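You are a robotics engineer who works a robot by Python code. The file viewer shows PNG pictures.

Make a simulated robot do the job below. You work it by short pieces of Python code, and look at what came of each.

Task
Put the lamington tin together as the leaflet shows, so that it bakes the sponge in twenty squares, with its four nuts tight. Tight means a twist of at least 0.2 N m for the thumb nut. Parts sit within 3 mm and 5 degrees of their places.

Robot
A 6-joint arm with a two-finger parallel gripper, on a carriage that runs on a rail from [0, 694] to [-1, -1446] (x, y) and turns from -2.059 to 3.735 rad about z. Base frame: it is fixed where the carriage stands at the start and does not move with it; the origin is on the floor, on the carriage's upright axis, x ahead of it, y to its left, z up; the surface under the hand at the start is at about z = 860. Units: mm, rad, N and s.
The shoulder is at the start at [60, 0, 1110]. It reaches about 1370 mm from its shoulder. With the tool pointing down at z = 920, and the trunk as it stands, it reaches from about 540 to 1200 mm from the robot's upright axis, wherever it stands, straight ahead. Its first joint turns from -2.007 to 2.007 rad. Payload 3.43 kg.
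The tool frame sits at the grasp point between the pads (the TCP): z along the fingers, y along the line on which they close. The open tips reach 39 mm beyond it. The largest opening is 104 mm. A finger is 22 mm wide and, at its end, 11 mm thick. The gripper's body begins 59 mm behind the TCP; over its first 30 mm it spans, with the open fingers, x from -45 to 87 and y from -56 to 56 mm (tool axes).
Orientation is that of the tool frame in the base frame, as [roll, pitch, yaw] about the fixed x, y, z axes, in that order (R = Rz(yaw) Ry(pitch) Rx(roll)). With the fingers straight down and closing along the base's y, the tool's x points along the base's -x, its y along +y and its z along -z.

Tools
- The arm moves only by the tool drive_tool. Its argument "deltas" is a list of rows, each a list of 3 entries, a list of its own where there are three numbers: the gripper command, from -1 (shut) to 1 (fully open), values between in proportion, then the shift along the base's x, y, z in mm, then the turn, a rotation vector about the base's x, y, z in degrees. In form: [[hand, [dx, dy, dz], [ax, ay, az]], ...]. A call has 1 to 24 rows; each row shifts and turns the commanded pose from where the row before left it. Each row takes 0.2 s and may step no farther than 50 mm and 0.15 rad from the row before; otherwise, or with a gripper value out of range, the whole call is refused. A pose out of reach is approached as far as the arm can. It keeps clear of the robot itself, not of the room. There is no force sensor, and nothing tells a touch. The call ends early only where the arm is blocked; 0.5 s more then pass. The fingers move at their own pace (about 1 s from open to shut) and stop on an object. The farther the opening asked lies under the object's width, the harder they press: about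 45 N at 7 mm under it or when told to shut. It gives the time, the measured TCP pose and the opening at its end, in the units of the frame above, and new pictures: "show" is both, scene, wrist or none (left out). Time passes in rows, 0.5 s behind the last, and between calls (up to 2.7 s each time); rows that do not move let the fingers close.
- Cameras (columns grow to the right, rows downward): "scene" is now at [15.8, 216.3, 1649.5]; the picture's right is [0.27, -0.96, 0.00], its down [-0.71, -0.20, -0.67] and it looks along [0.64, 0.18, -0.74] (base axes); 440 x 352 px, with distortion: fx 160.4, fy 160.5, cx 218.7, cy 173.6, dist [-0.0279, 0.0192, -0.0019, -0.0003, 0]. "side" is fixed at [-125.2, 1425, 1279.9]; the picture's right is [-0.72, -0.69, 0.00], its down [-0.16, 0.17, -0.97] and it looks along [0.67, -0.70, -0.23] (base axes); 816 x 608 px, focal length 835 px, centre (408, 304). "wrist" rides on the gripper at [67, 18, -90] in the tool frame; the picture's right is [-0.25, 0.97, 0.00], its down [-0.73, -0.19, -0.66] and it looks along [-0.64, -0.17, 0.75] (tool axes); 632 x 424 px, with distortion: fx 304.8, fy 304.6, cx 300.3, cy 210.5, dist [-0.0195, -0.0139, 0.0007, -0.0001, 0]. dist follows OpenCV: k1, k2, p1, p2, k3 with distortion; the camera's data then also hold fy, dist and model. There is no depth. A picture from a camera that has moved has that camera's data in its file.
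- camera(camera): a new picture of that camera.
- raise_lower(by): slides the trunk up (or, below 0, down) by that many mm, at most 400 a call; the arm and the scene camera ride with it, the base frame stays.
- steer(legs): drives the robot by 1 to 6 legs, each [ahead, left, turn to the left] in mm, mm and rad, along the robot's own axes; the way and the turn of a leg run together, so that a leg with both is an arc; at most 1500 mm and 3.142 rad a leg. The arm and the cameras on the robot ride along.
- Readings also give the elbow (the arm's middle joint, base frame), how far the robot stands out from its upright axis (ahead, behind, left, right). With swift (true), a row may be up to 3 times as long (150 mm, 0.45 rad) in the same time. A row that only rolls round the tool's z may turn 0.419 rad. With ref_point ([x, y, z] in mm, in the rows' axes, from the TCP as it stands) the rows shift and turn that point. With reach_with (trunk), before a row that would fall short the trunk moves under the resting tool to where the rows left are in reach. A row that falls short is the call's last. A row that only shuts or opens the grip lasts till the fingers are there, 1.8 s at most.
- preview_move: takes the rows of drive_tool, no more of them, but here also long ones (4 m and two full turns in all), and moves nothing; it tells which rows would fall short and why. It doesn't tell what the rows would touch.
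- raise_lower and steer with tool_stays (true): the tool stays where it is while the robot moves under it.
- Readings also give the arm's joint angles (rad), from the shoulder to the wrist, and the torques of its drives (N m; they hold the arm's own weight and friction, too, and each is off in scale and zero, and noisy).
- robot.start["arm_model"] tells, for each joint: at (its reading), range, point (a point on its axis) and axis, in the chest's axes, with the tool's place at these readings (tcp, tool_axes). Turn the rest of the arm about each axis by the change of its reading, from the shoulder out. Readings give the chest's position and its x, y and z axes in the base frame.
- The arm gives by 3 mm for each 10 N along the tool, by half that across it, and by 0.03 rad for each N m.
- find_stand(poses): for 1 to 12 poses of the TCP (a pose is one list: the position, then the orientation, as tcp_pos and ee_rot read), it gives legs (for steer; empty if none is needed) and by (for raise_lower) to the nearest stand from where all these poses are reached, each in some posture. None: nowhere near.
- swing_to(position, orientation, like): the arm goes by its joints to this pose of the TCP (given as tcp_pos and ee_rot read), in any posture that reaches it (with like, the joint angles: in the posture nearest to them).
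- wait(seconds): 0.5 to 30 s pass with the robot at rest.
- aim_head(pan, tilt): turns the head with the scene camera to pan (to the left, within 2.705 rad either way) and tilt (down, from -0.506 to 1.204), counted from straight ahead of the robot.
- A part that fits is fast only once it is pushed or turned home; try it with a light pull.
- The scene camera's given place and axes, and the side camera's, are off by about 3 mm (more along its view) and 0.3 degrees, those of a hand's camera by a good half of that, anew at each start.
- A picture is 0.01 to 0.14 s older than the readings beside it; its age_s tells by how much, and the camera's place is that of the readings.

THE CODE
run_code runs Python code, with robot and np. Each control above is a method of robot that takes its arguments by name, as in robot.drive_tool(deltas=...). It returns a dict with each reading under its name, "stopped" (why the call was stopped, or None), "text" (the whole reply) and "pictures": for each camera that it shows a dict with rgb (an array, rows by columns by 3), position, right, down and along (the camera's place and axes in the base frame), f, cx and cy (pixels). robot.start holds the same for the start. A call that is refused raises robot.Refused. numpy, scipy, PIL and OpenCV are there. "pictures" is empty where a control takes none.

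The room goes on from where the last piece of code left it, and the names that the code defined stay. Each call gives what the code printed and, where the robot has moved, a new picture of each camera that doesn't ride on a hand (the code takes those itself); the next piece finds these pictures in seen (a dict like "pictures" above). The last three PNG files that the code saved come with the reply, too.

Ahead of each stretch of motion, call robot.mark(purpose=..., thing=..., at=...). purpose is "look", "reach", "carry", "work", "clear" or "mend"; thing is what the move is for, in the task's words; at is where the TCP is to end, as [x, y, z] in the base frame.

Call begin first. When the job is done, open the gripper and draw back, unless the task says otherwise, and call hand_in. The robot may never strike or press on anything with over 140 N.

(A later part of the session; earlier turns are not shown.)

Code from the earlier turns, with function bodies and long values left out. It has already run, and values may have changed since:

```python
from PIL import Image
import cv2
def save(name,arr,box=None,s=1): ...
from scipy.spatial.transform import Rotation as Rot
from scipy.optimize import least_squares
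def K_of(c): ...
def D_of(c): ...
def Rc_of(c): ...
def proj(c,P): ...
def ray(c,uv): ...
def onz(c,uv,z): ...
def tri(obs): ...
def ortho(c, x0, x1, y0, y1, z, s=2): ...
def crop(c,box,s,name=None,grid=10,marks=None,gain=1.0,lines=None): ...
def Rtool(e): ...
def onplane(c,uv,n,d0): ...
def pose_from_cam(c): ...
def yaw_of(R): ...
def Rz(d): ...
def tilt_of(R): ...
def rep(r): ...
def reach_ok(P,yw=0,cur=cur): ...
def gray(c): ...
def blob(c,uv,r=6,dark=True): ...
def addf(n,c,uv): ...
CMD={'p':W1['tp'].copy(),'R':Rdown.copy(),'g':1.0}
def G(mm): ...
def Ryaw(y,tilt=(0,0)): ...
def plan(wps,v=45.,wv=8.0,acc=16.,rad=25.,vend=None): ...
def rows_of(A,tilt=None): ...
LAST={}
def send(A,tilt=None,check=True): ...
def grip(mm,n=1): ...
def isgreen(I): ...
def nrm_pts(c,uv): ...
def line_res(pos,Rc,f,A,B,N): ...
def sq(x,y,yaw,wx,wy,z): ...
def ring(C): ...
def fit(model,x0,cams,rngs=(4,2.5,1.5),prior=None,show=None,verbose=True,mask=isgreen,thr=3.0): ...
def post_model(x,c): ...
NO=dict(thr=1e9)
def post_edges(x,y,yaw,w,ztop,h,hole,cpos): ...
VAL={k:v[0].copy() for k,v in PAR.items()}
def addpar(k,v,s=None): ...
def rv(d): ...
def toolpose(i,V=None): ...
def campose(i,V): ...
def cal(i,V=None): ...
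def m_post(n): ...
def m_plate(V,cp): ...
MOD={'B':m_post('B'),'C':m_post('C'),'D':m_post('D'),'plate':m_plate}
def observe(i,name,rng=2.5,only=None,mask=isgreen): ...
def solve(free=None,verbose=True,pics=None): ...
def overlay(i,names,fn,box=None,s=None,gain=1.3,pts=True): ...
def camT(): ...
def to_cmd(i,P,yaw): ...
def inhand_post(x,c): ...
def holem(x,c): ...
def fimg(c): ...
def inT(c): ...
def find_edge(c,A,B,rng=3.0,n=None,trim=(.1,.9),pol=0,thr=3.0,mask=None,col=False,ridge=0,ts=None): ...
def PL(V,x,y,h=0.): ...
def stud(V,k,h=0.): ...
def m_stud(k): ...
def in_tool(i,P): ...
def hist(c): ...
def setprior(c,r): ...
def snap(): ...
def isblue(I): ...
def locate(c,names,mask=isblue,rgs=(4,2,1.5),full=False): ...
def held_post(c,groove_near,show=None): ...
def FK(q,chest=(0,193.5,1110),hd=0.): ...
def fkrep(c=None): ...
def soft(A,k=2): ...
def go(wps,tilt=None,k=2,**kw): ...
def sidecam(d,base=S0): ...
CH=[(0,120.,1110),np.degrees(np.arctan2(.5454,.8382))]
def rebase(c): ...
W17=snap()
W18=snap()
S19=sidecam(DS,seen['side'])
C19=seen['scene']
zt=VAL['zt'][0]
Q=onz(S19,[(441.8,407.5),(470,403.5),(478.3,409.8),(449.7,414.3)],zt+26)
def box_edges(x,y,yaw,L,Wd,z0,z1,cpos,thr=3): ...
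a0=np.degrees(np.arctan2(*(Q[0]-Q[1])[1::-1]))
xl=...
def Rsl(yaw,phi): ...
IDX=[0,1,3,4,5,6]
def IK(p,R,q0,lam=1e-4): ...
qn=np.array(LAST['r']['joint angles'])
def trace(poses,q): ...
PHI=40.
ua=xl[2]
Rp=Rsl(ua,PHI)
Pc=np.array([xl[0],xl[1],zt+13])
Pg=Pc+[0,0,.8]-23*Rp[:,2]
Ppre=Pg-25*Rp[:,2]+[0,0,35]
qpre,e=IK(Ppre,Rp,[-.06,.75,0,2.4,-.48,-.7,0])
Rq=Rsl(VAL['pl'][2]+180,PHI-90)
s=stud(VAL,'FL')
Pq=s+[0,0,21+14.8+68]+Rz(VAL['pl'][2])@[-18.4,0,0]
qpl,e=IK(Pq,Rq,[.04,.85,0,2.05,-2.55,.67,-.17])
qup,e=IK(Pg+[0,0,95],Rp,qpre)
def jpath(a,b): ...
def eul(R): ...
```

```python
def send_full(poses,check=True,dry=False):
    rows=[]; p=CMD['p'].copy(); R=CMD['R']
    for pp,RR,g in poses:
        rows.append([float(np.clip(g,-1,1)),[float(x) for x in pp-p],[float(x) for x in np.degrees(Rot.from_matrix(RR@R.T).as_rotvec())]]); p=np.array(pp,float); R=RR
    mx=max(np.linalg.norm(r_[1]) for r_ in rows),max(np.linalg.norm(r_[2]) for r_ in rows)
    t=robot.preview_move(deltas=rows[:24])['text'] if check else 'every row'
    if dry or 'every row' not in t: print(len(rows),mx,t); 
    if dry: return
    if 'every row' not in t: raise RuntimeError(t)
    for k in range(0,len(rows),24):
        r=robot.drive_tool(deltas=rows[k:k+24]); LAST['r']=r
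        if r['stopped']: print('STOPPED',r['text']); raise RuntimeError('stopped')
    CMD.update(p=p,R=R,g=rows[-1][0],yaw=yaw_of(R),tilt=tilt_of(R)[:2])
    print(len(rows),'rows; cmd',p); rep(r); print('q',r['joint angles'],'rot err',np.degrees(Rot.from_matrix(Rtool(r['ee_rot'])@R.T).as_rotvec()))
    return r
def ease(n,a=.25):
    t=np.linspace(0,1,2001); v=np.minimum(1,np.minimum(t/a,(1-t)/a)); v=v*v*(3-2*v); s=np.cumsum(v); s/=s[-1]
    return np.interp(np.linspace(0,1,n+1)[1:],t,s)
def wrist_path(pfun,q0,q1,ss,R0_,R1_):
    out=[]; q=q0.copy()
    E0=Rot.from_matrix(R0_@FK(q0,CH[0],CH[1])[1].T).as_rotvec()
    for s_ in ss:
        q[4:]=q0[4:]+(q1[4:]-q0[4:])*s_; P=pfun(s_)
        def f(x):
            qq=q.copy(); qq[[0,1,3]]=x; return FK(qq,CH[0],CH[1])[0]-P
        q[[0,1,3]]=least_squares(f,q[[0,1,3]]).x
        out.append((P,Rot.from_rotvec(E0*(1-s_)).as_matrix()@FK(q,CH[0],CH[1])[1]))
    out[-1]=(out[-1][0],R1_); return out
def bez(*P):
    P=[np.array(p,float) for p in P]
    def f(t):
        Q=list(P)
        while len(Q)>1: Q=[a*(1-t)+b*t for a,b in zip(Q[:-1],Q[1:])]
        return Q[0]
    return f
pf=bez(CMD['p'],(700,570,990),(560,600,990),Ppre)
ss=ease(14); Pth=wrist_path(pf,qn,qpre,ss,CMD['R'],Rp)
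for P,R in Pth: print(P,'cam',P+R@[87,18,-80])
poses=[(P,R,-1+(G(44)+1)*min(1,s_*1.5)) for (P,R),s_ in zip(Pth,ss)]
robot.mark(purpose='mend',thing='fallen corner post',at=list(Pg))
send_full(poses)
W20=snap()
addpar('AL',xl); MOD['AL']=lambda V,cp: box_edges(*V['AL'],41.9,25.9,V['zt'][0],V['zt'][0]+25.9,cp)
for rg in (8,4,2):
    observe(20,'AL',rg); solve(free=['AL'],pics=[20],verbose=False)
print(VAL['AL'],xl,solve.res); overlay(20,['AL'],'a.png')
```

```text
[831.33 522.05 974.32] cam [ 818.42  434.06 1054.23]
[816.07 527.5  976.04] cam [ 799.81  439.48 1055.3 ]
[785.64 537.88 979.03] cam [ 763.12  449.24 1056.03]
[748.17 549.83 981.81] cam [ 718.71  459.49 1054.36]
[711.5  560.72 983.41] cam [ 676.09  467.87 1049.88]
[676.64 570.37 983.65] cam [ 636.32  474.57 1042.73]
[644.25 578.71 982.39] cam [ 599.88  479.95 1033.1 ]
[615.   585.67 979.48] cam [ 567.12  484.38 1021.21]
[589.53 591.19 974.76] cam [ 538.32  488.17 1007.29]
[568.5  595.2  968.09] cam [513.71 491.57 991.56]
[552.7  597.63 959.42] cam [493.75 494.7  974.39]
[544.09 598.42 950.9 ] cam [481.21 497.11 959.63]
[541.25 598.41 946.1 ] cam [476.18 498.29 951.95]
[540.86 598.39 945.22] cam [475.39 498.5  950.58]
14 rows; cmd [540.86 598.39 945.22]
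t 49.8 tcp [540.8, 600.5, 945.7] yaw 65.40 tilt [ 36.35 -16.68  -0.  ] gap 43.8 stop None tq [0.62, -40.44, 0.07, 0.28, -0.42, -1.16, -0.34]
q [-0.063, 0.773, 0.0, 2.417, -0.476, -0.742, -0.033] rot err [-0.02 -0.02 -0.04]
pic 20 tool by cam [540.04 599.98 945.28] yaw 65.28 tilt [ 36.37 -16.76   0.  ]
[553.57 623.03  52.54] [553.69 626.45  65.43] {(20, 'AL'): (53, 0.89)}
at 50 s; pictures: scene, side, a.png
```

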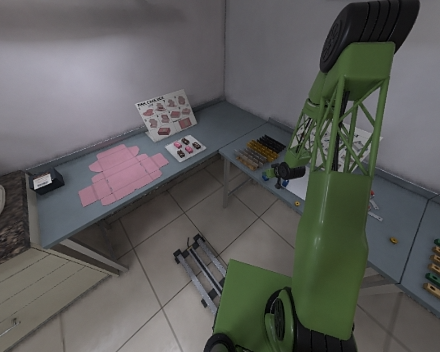

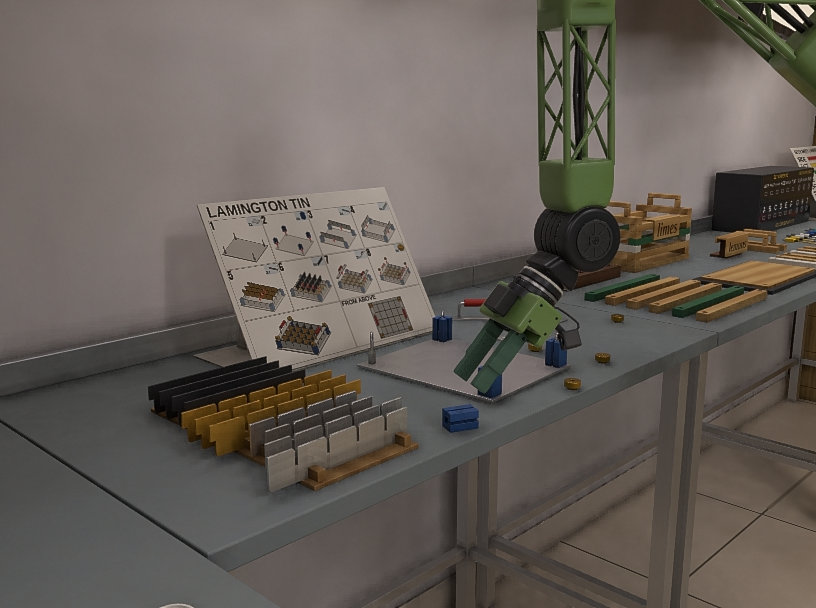

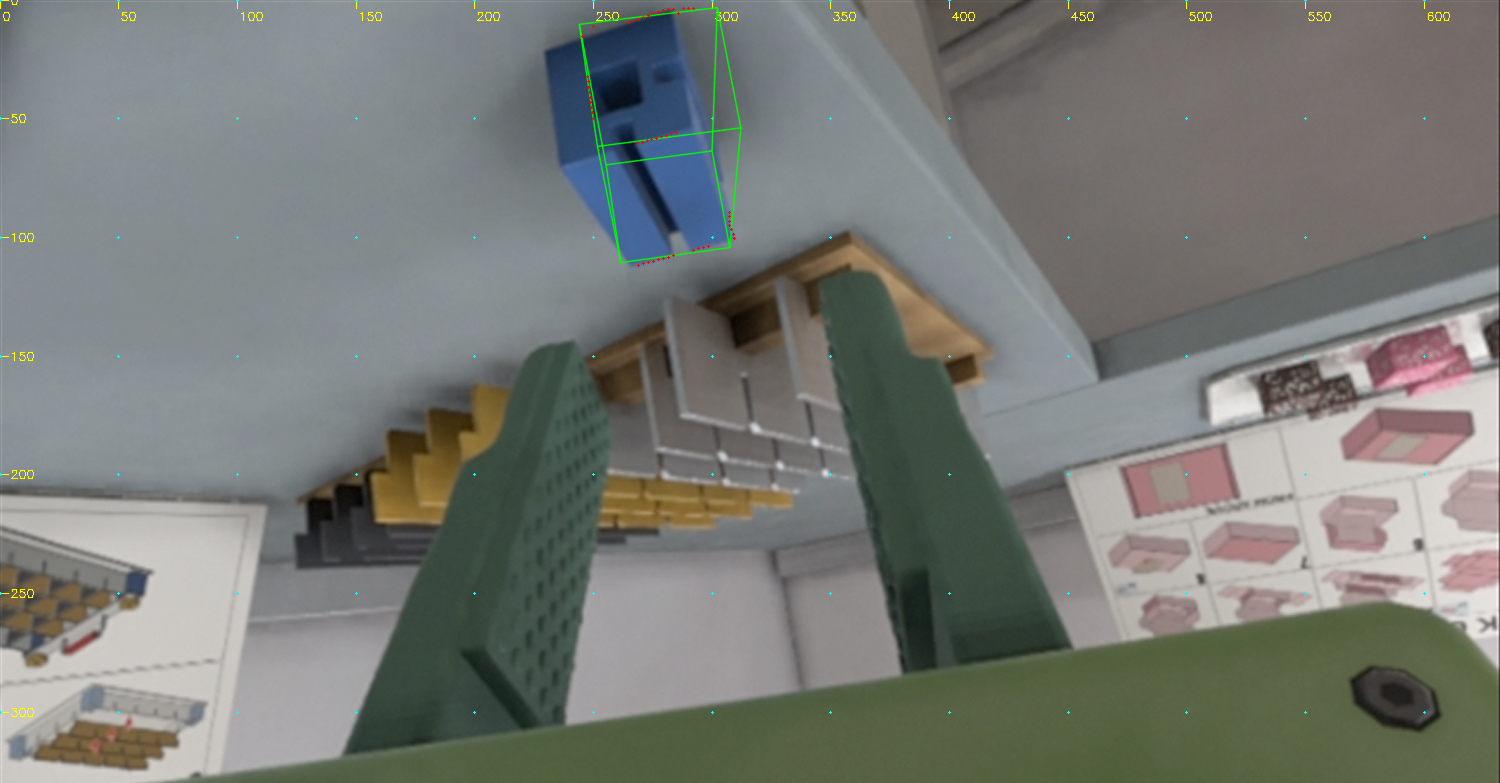

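```python
Q=onz(cal(20),[(236,69),(293,55),(308,102),(264,112)],zt+25.9); print(Q,Q.mean(0))
d=(Q[3]-Q[0]+Q[2]-Q[1]); addpar('AL',[*Q.mean(0)[:2],np.degrees(np.arctan2(d[1],d[0]))])
for rg in (4,2,1.5):
    observe(20,'AL',rg); solve(free=['AL'],pics=[20],verbose=False)
print(VAL['AL'],xl,solve.res); overlay(20,['AL'],'a.png',(200,0,340,130))
```

```text
[[558.98 596.94 885.55]
 [536.62 608.75 885.55]
 [554.48 646.   885.55]
 [576.88 634.24 885.55]] [556.74 621.49 885.55]
[556.64 621.64  65.31] [553.69 626.45  65.43] {(20, 'AL'): (112, 0.23)}
at 50 s; pictures: a.png
```

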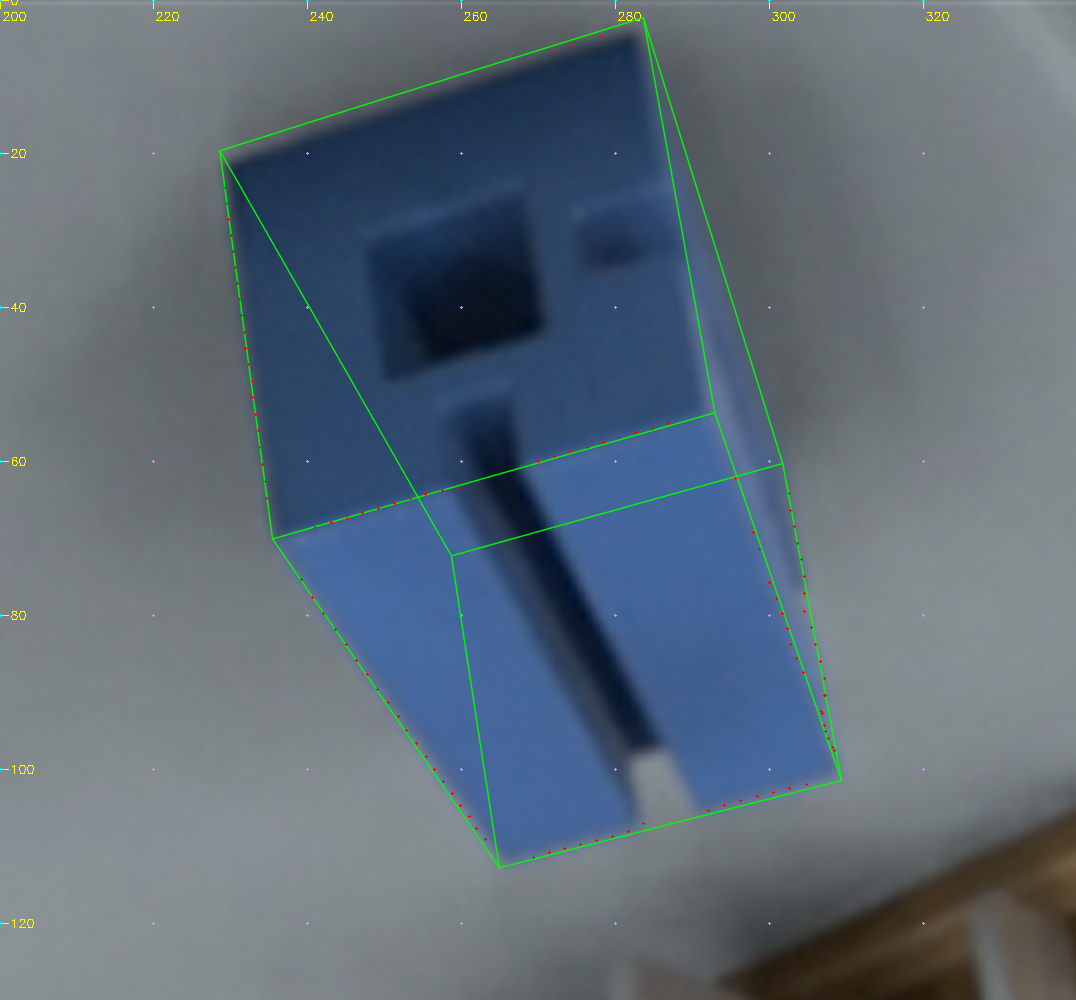

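```python
Pc=np.array([556.9,622.3,zt+12.7]); Rp=Rsl(65.3,PHI); Pg=Pc+[0,0,.8]-23*Rp[:,2]
pf=bez(CMD['p'],Pg-12*Rp[:,2]+[0,0,22],Pg)
send_full([(pf(s_),Rp,G(44-3*s_)) for s_ in ease(6,.45)])
send_full([(CMD['p'],CMD['R'],-1)],check=False)
W21=snap()
save('a.png',W21['rgb'],None,2.4)
```

```text
6 rows; cmd [550.72 608.87 890.76]
t 51.3 tcp [550.1, 610.7, 890.3] yaw 65.56 tilt [ 36.44 -16.48   0.  ] gap 41.7 stop None tq [0.06, -43.87, -0.01, 0.06, -0.43, -1.27, -0.54]
q [-0.066, 0.874, 0.0, 2.382, -0.445, -0.799, -0.075] rot err [0.02 0.07 0.28]
1 rows; cmd [550.72 608.87 890.76]
t 52.0 tcp [550.0, 610.7, 890.5] yaw 65.56 tilt [ 36.44 -16.48   0.  ] gap 25.6 stop None tq [-0.91, -43.6, -0.51, -0.14, -0.63, -1.12, -0.29]
q [-0.066, 0.874, 0.0, 2.382, -0.445, -0.799, -0.075] rot err [0.02 0.07 0.28]
pic 21 tool by cam [549.85 609.81 890.06] yaw 65.55 tilt [ 36.49 -16.51   0.  ]
at 52 s; pictures: scene, side, a.png
```

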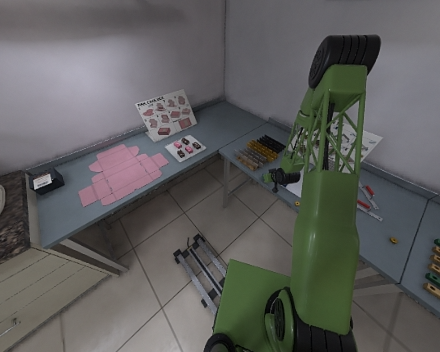

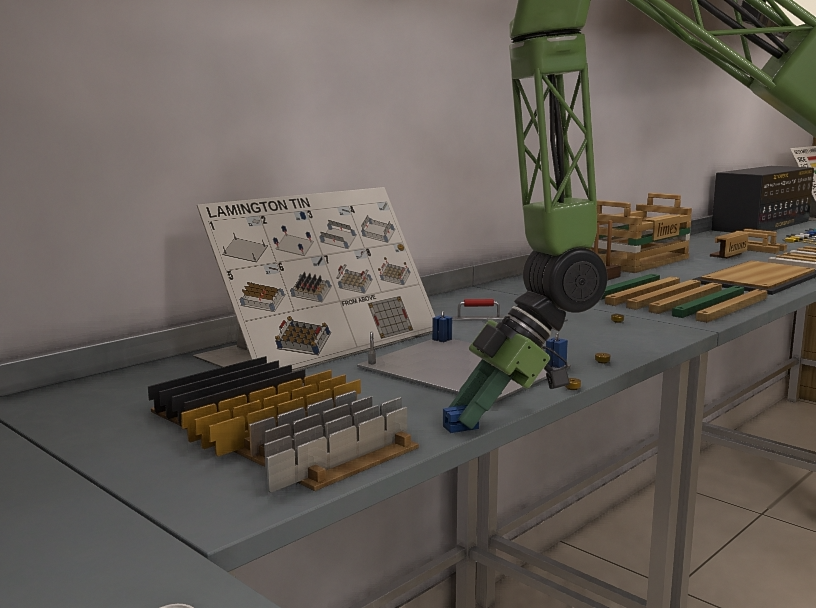

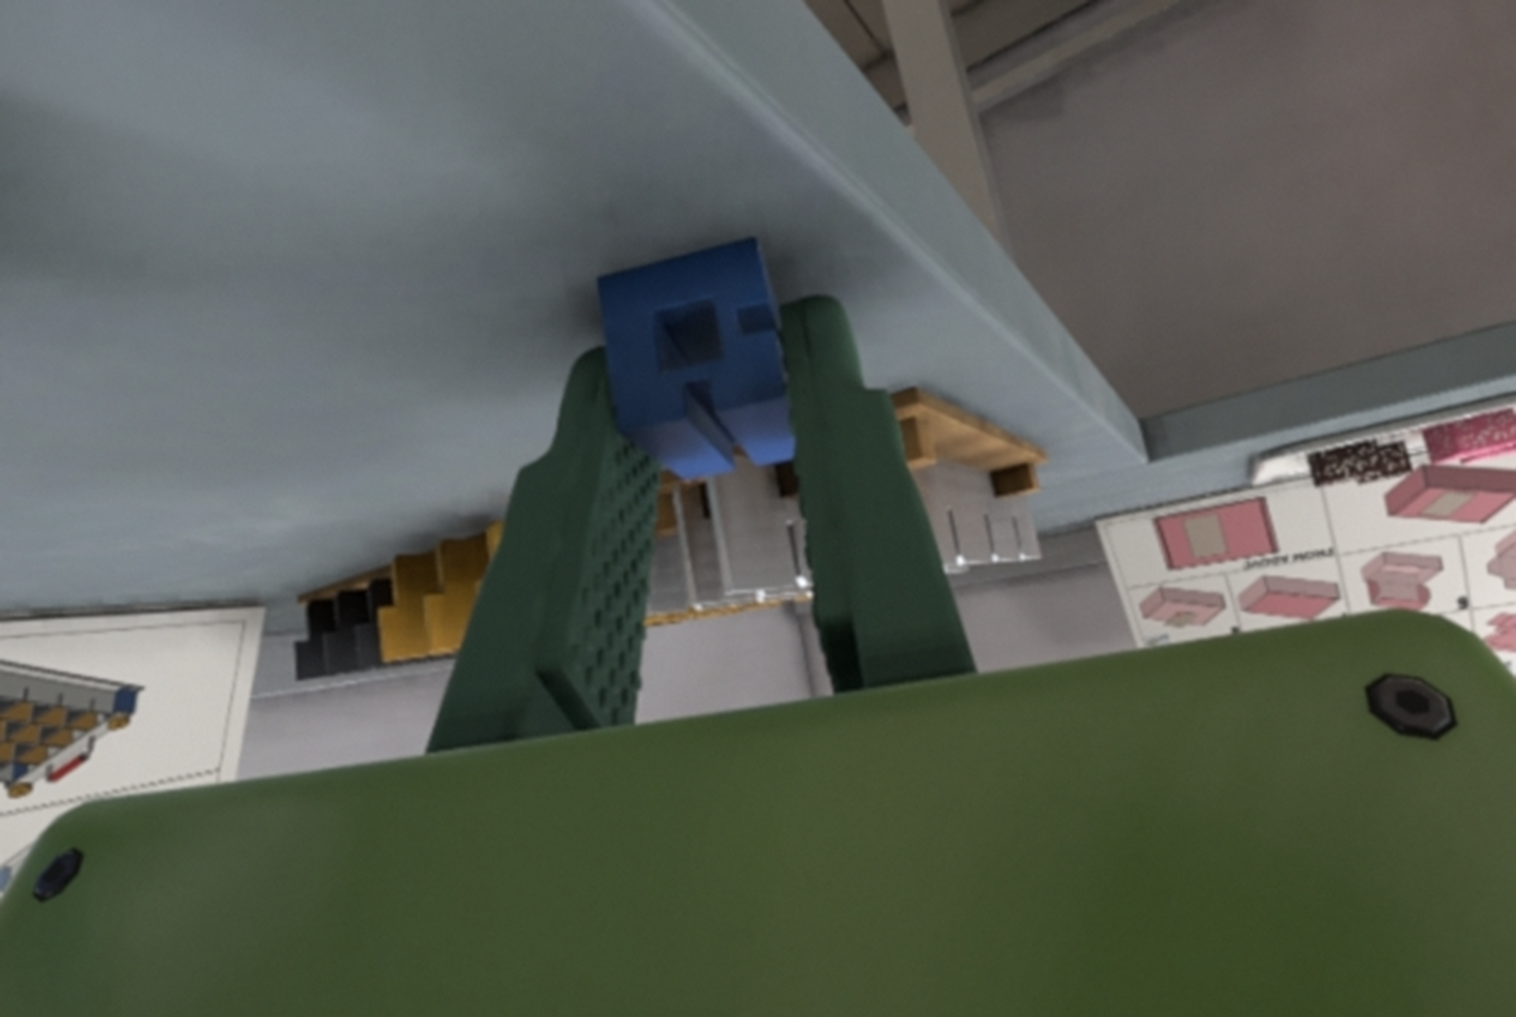

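```python
def slant_frame(x):
    Q=Rot.from_euler('y',x[3],degrees=True).as_matrix()
    a=Q@(Rp.T@np.array([np.cos(np.radians(65.3)),np.sin(np.radians(65.3)),0])); b=Q@(Rp.T@[0,0,1.]); return np.array(x[:3]),a,b,np.array([0,1.,0])
def slant_model(x,c):
    o,a,b,v=slant_frame(x)
    def P(i,j,k,w=12.95): return o+a*21*i+b*w*j+v*w*k
    E=[(P(-1,-1,-1),P(-1,-1,1)),(P(-1,-1,-1),P(-1,1,-1),dict(trim=(.05,.3))),(P(-1,-1,1),P(-1,1,1),dict(trim=(.05,.25))),(P(1,1,-1),P(1,1,1),dict(trim=(.08,.35))),(P(1,1,-1),P(1,1,1),dict(trim=(.65,.85))),(P(-1,1,-1),P(-1,1,1),dict(trim=(.6,.9))),(P(-1,1,-1),P(-1,1,1),dict(trim=(.1,.4)))]
    E+=[(p,q,dict(trim=(.2,.8))) for p,q in ring([P(-1,-1,-1,5),P(-1,-1,1,5),P(-1,1,1,5),P(-1,1,-1,5)])]
    return E
o0=Rp.T@(Pc-Pg)
xs=fit(slant_model,[*o0,0],[inT(W21)],rngs=(6,3,1.5),prior=[5,1,5,.3],show='a.png',thr=1.5); print(o0)
o,a,b,v=slant_frame(xs)
print('centre in base',toolpose(21)[0]+toolpose(21)[1]@o,'axis',toolpose(21)[1]@a)
Rq=Rsl(VAL['pl'][2]+180,PHI-90); print('axis when placed',Rq@a,'top groove',Rq@b,'side groove',Rq@v)
HB=o+21*a
Pq=stud(VAL,'FL',64)-Rq@HB
q0=np.array(LAST['r']['joint angles']); qpl,e=IK(Pq,Rq,[.04,.85,0,2.05,-2.55,.67,-.17]); print(Pq,qpl,e)
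P0=CMD['p'].copy()
qup,e=IK(P0+[0,0,60],Rp,q0)
pf=bez(P0+[0,0,60],P0+[0,0,130],(700,570,1000),Pq+[-30,5,25],Pq)
ss=ease(19,.2); Pth=[(P0+[0,0,h],Rp) for h in (5,20,42)]+wrist_path(pf,qup,qpl,np.r_[0.0,ss[:]],Rp,Rq)
for P,R in Pth: print(P,'post bottom',P+R@HB,'cam',P+R@[87,18,-80])
send_full([(P,R,-1) for P,R in Pth],dry=True)
```

```text
fit [ 0.51  0.27 23.91  0.15] n 101 med res 0.15
[ 0.51 -0.   23.61]
centre in base [555.85 624.02 871.64] axis [ 0.41  0.91 -0.  ]
axis when placed [ 0.  0. -1.] top groove [-1.   -0.07 -0.  ] side groove [ 0.07 -1.    0.  ]
[814.89 520.83 965.31] [ 0.04  0.84  0.    2.06 -2.54  0.66 -0.18] 2.859839045719072e-07
[550.72 608.87 895.76] post bottom [565.51 641.67 877.06] cam [485.03 509.12 901.13]
[550.72 608.87 910.76] post bottom [565.51 641.67 892.06] cam [485.03 509.12 916.13]
[550.72 608.87 932.76] post bottom [565.51 641.67 914.06] cam [485.03 509.12 938.13]
[550.72 608.87 950.76] post bottom [565.51 641.67 932.06] cam [485.03 509.12 956.13]
[550.74 608.86 951.88] post bottom [565.29 641.73 933.1 ] cam [485.83 508.62 957.44]
[551.36 608.7  957.94] post bottom [564.57 641.87 938.72] cam [490.98 505.74 964.73]
[555.37 607.62 968.81] post bottom [565.96 641.11 948.55] cam [504.51 499.86 978.48]
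[565.71 604.76 980.13] post bottom [573.16 638.04 958.19] cam [527.55 492.4  994.71]
[581.2  600.3  988.48] post bottom [585.96 632.62 964.46] cam [ 555.73  485.44 1009.72]
[600.4  594.56 994.  ] post bottom [603.13 625.2  967.58] cam [ 586.69  479.54 1023.6 ]
[622.21 587.79 997.18] post bottom [623.63 616.1  968.18] cam [ 618.86  475.   1036.66]
[645.63 580.23 998.43] post bottom [646.49 605.67 966.86] cam [ 650.86  472.   1048.94]
[669.78 572.15 998.14] post bottom [670.81 594.29 964.18] cam [ 681.53  470.67 1060.24]
[693.84 563.8  996.62] post bottom [695.73 582.36 960.62] cam [ 709.94  471.01 1070.27]
[717.13 555.45 994.13] post bottom [720.49 570.34 956.56] cam [ 735.39  472.92 1078.67]
[739.04 547.38 990.87] post bottom [744.36 558.68 952.29] cam [ 757.42  476.17 1085.13]
[759.08 539.86 986.97] post bottom [766.75 547.87 947.97] cam [ 775.71  480.5  1089.41]
[776.86 533.17 982.54] post bottom [787.13 538.35 943.65] cam [ 790.13  485.56 1091.4 ]
[792.07 527.59 977.58] post bottom [805.08 530.59 939.29] cam [ 800.66  491.02 1091.08]
[804.16 523.54 972.26] post bottom [819.85 525.14 934.9 ] cam [ 807.25  496.39 1088.65]
[811.45 521.53 967.92] post bottom [829.07 522.6  931.41] cam [ 809.98  500.34 1085.57]
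[814.41 520.91 965.7 ] post bottom [832.94 521.9  929.64] cam [ 810.66  502.2  1083.72]
[814.89 520.83 965.31] post bottom [833.57 521.81 929.33] cam [ 810.74  502.52 1083.38]
23 (np.float64(25.516200443379148), np.float64(9.83269545636816)) every row is in reach
at 52 s; pictures: scene, side, a.png
```

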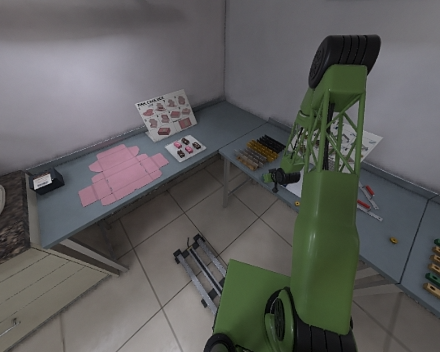

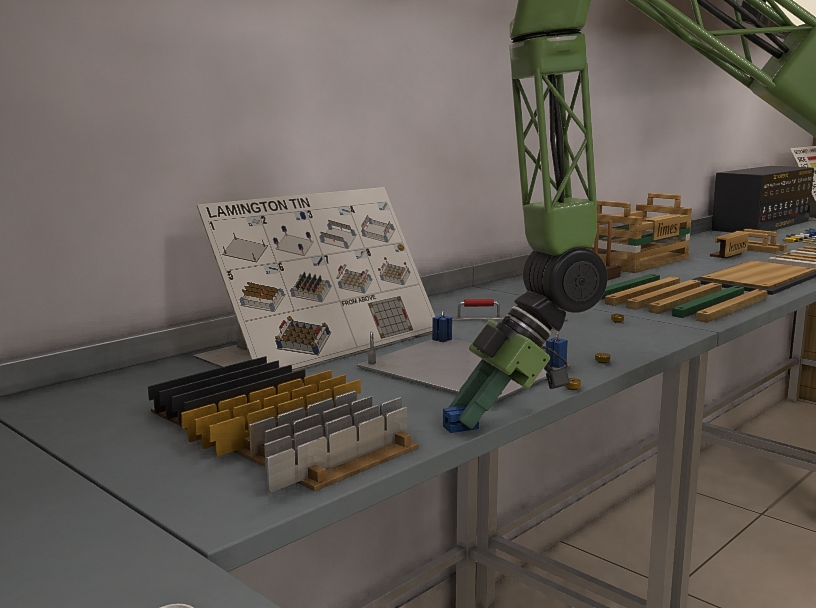

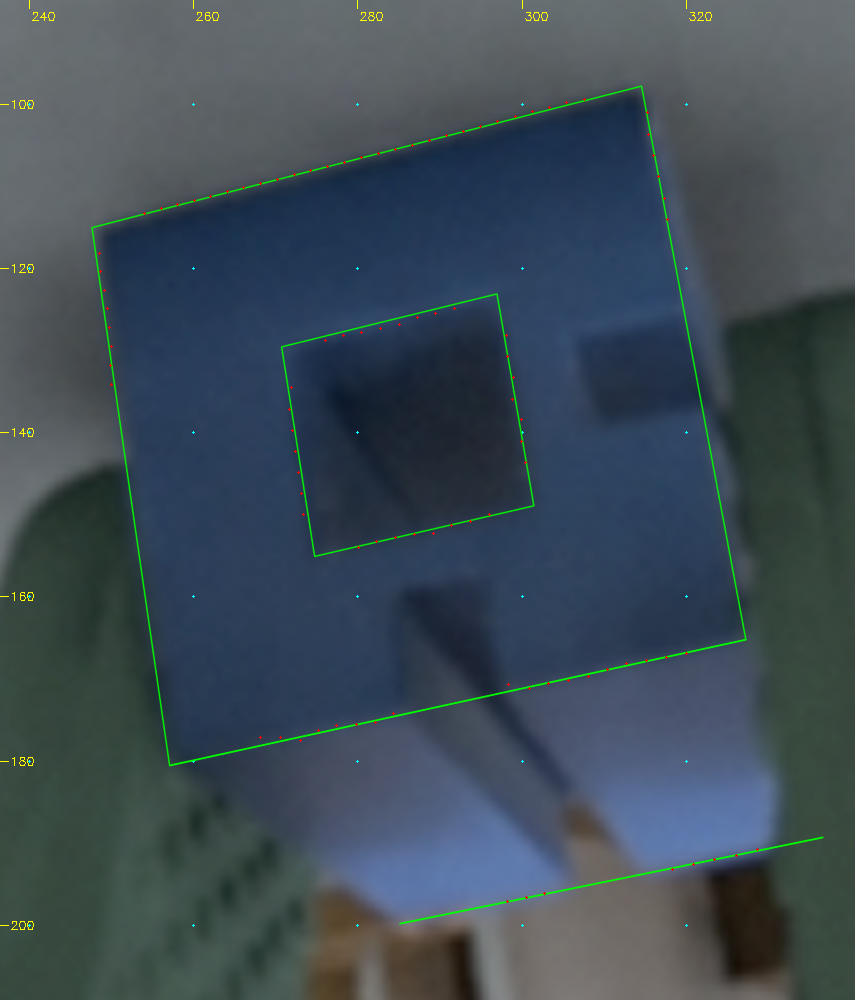

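```python
pf=bez(P0+[0,0,50],P0+[0,0,150],(700,570,1000),Pq+[-30,5,25],Pq)
qup,e=IK(P0+[0,0,50],Rp,q0)
Pth=[(P0+[0,0,h],Rp) for h in (6,24,47)]+wrist_path(pf,qup,qpl,ease(21,.11),Rp,Rq)
robot.mark(purpose='carry',thing='corner post',at=list(Pq-[0,0,64]))
mxr=max(np.degrees(np.linalg.norm(Rot.from_matrix(b_[1]@a_[1].T).as_rotvec())) for a_,b_ in zip(Pth[:-1],Pth[1:])); print(mxr)
if mxr>8.55: Pth=[(P0+[0,0,h],Rp) for h in (10,38)]+wrist_path(pf,qup,qpl,ease(22,.1),Rp,Rq)
send_full([(P,R,-1) for P,R in Pth])
W22=snap()
for rg in (6,3,1.5):
    observe(22,'plate',rg,mask=isblue); solve(free=['c22'],pics=[22],verbose=False)
print(solve.res,VAL['c22'])
xs2=fit(slant_model,xs,[inT(W22)],rngs=(3,1.5),prior=[5,1,5,.3],thr=1.5)
o,a,b,v=slant_frame(xs2); p,R=toolpose(22); print('post bottom',p+R@(o+21*a),'axis',R@a,'stud',stud(VAL,'FL'))
overlay(22,['plate','sFL'],'a.png')
```

```text
8.025124552898276
24 rows; cmd [814.89 520.83 965.31]
t 57.3 tcp [815.5, 523.6, 966.2] yaw -176.34 tilt [  2.99 -49.76  -0.  ] gap 25.6 stop None tq [-0.77, -47.49, -1.21, -7.8, -0.59, 0.49, -0.18]
q [0.037, 0.834, 0.0, 2.058, -2.527, 0.656, -0.19] rot err [-0.18  0.14 -0.25]
pic 22 tool by cam [815.79 523.76 965.55] yaw -176.29 tilt [  3.09 -49.66  -0.  ]
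{(22, 'plate'): (49, 0.13)} [-0.45  0.51  0.34 -0.01 -0.04 -0.03]
fit [ 1.66  0.72 22.46  0.04] n 91 med res 0.18
post bottom [833.51 524.63 931.66] axis [-0. -0. -1.] stud [833.57 521.81 865.33]
at 57 s; pictures: scene, side, a.png
```

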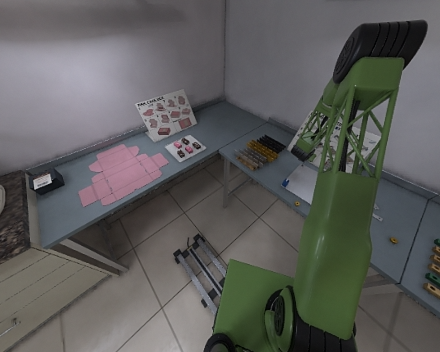

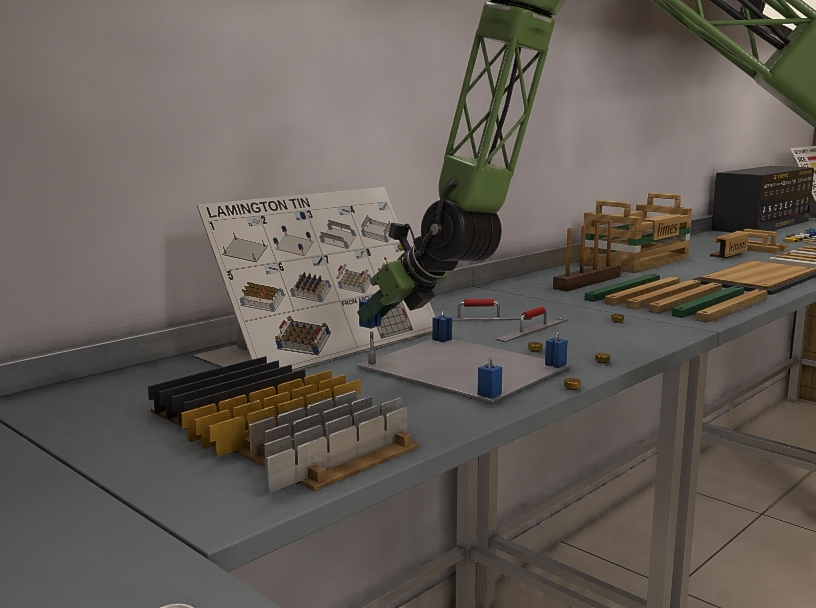

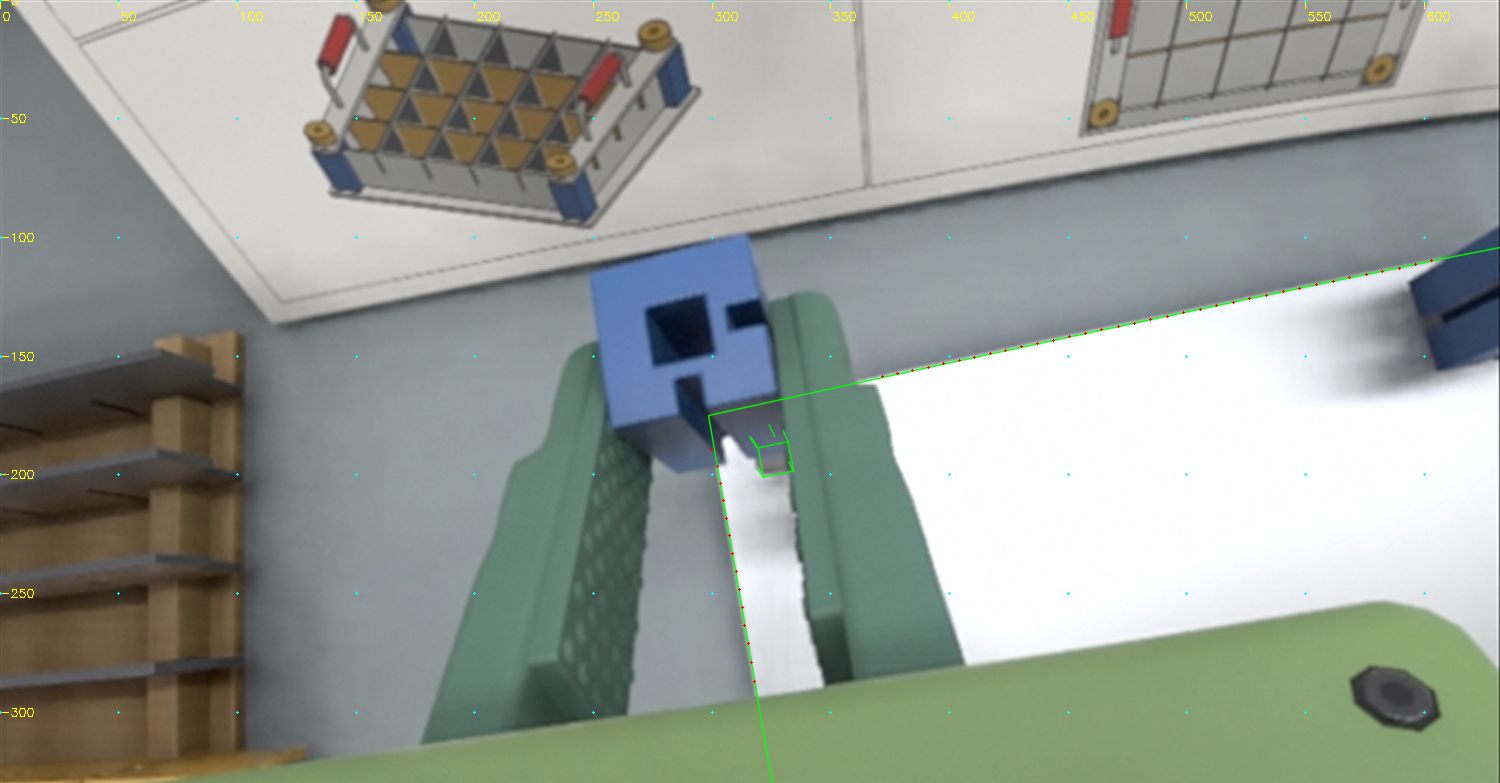

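```python
P0=CMD['p'].copy(); R_=CMD['R']
send_full([(P0+np.array(d),R_,-1) for d in ([0,-1.2,-2],[0,-1.7,-7],[0,-1.7,-15],[0,-1.7,-25],[0,-1.7,-34],[0,-1.7,-38],[0,-1.7,-39])])
W23=snap()
for rg in (6,3,1.5):
    observe(23,'plate',rg,mask=isblue); solve(free=['c23'],pics=[23],verbose=False)
print(solve.res,VAL['c23'])
xs2=fit(slant_model,xs2,[inT(W23)],rngs=(3,1.5),prior=[5,1,5,.3],thr=1.5)
o,a,b,v=slant_frame(xs2); p,R=toolpose(23); PB=p+R@(o+21*a); print('post bottom',PB,'axis',R@a,'stud',stud(VAL,'FL'),'act-cmd',p-CMD['p'])
overlay(23,['plate','sFL'],'a.png')
```

```text
7 rows; cmd [814.89 519.13 926.31]
t 58.9 tcp [814.0, 521.2, 926.9] yaw -176.31 tilt [  3.05 -49.75   0.  ] gap 25.6 stop None tq [-0.95, -50.17, -0.6, -6.87, -0.61, 0.59, -0.34]
q [0.038, 0.892, 0.0, 2.059, -2.569, 0.705, -0.138] rot err [-0.14  0.14 -0.2 ]
pic 23 tool by cam [814.93 521.95 926.66] yaw -176.24 tilt [  3.11 -49.69   0.  ]
{(23, 'plate'): (44, 0.05)} [-1.05  0.06  0.01  0.01 -0.02 -0.05]
fit [ 0.26  0.27 24.31 -0.22] n 107 med res 0.14
post bottom [832.46 522.85 890.18] axis [-0.01 -0.   -1.  ] stud [833.57 521.81 865.33] act-cmd [-1.    2.88  0.36]
at 59 s; pictures: scene, side, a.png
```

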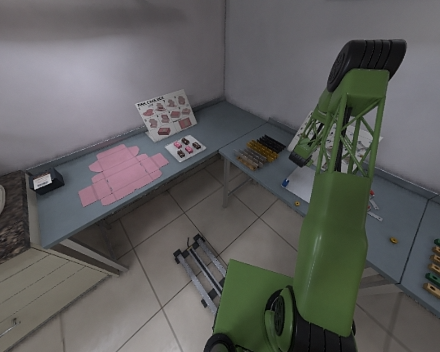

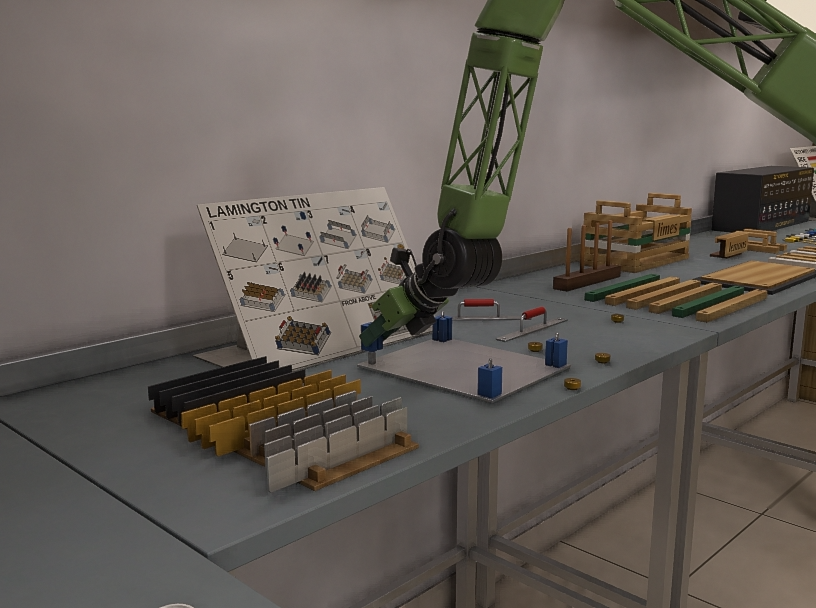

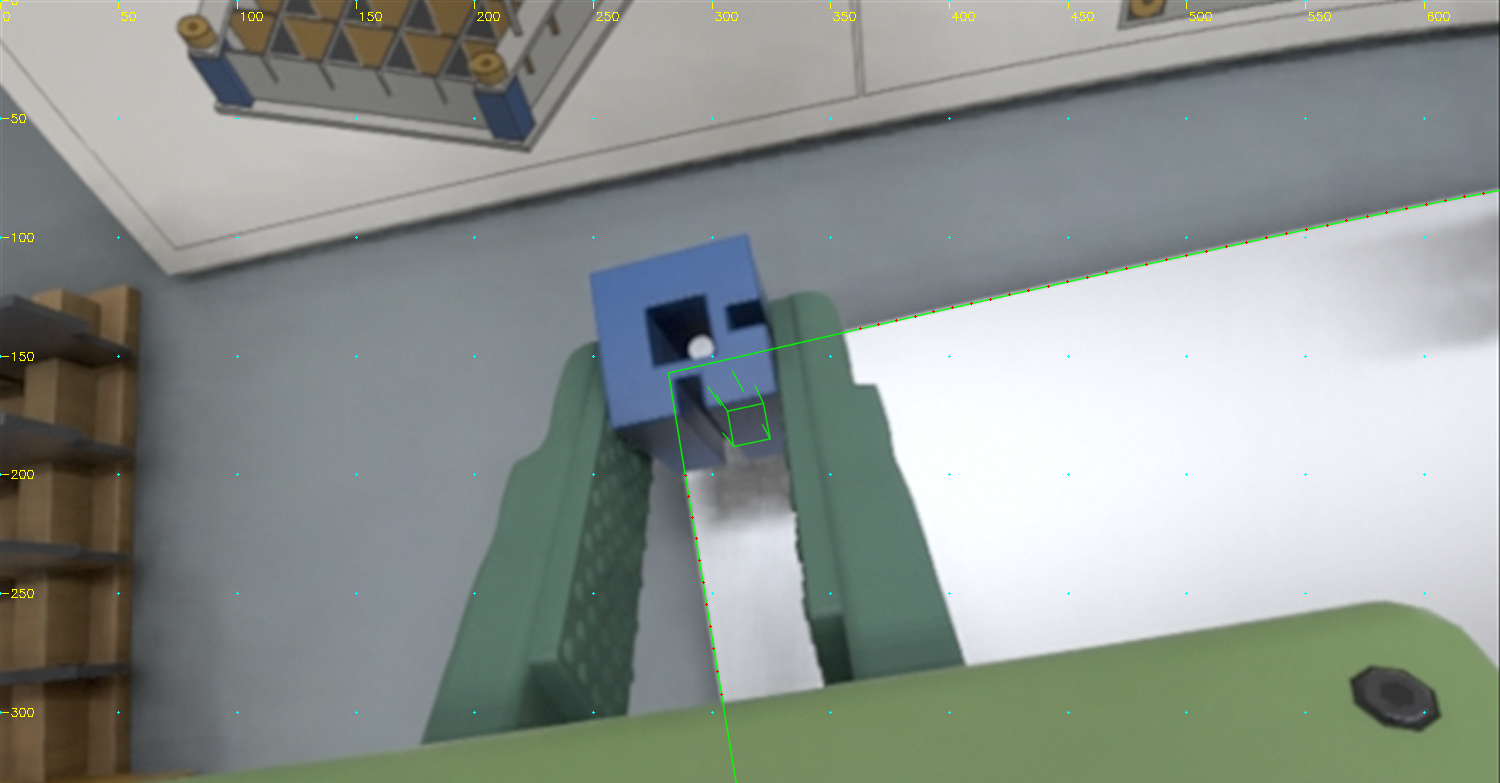

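```python
P0=CMD['p'].copy(); dd=stud(VAL,'FL')-PB
send_full([(P0+np.array([dd[0]*f,dd[1]*f,h]),R_,-1) for f,h in ((.7,-1.5),(.95,-5),(.95,-11),(.95,-18),(.95,dd[2]+2),(.95,dd[2]-.3),(.95,dd[2]-.8))])
W24=snap()
for rg in (6,3,1.5):
    observe(24,'plate',rg,mask=isblue); solve(free=['c24'],pics=[24],verbose=False)
xs2=fit(slant_model,xs2,[inT(W24)],rngs=(3,1.5),prior=[5,1,5,.3],thr=1.5)
o,a,b,v=slant_frame(xs2); p,R=toolpose(24); PB=p+R@(o+21*a); print('post bottom',PB,'axis',R@a,'stud',stud(VAL,'FL'),'act-cmd',p-CMD['p'])
overlay(24,['plate'],'a.png')
```

```text
7 rows; cmd [815.94 518.15 900.66]
t 60.4 tcp [816.0, 520.3, 902.6] yaw -176.34 tilt [  3.08 -49.87  -0.  ] gap 25.6 stop None tq [-2.14, -47.95, -0.57, -5.04, -0.58, 0.25, -0.16]
q [0.042, 0.929, 0.0, 2.054, -2.592, 0.733, -0.11] rot err [-0.1   0.03 -0.22]
pic 24 tool by cam [816.3  520.05 900.11] yaw -176.23 tilt [  3.18 -49.78  -0.  ]
fit [ 0.38  0.46 23.48 -1.02] n 102 med res 0.24
post bottom [833.36 521.44 865.47] axis [-0.02 -0.   -1.  ] stud [833.57 521.81 865.33] act-cmd [-0.37  2.67  0.64]
at 60 s; pictures: scene, side, a.png
```

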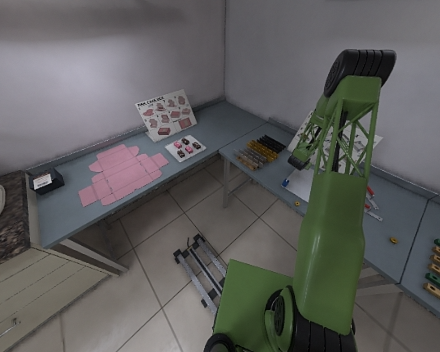

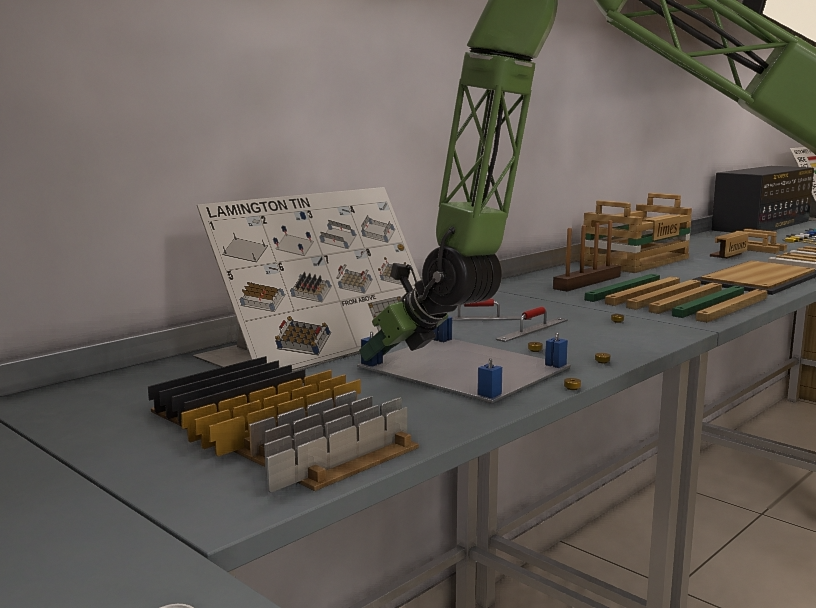

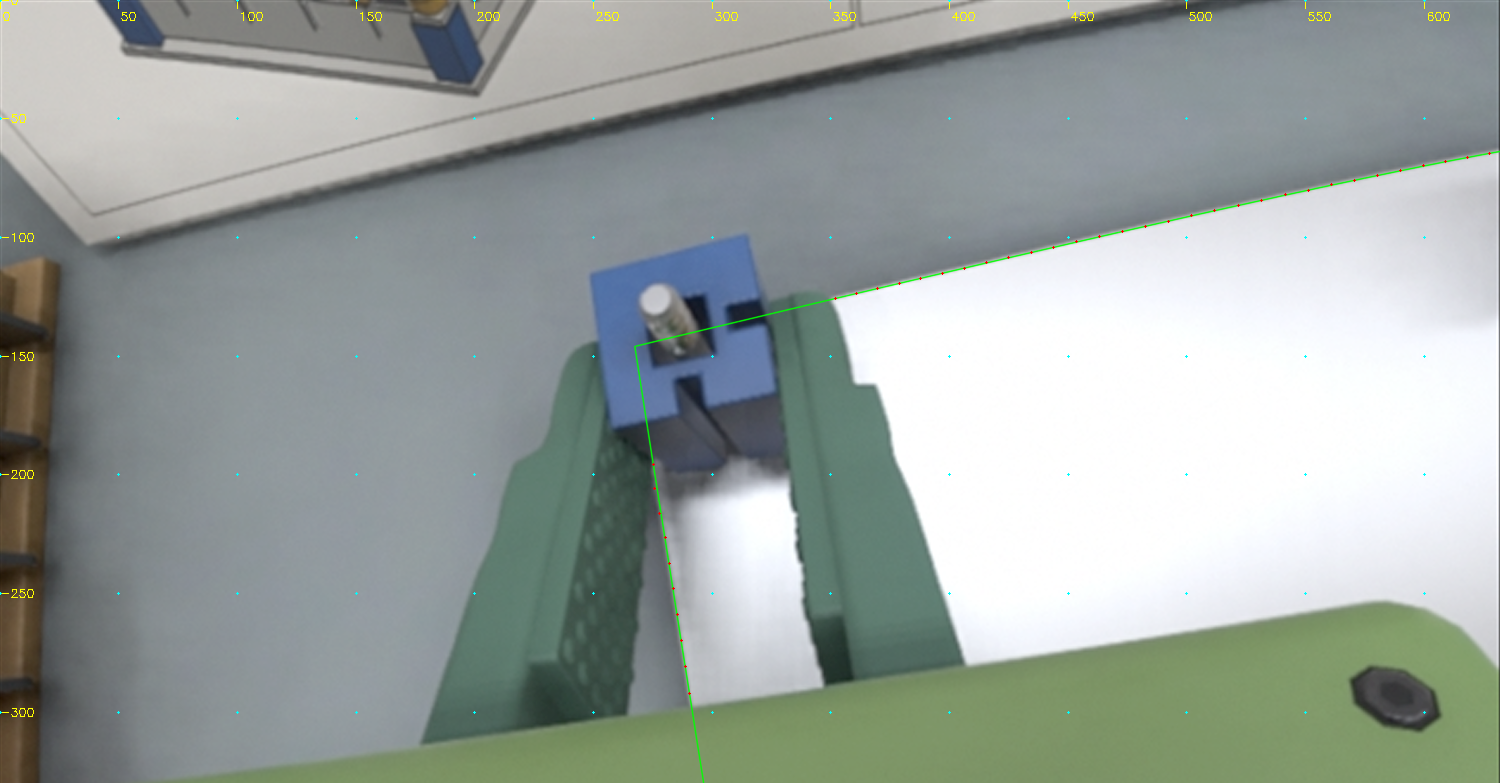

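```python
crop(W18,(330,0,632,270),4,'a.png',20,gain=1.3)
crop(W17,(330,0,632,260),4,'b.png',20,gain=1.3)
# post top, rectified
o,a,b,v=slant_frame(fit(slant_model,xs,[inT(W23)],rngs=(3,1.5),prior=[5,1,5,.3],thr=1.5))
ct=inT(W23); g=np.arange(-16,16,1/30.); Aa,Bb=np.meshgrid(g,g)
uv=proj(ct,o-21*a+Aa[...,None]*v+Bb[...,None]*b).astype(np.float32)
im=cv2.remap(W23['rgb'],uv[...,0],uv[...,1],cv2.INTER_CUBIC)
for k in range(-15,16):
    X=int((k+16)*30); 
    for j in range(-15,16): cv2.circle(im,(X,int((j+16)*30)),2 if (k%5==0 and j%5==0) else 1,(255,255,0),-1)
Image.fromarray(im).save('c.png')
```

```text
fit [ 0.25  0.25 24.33 -0.23] n 106 med res 0.12
at 60 s; pictures: a.png, b.png, c.png
```

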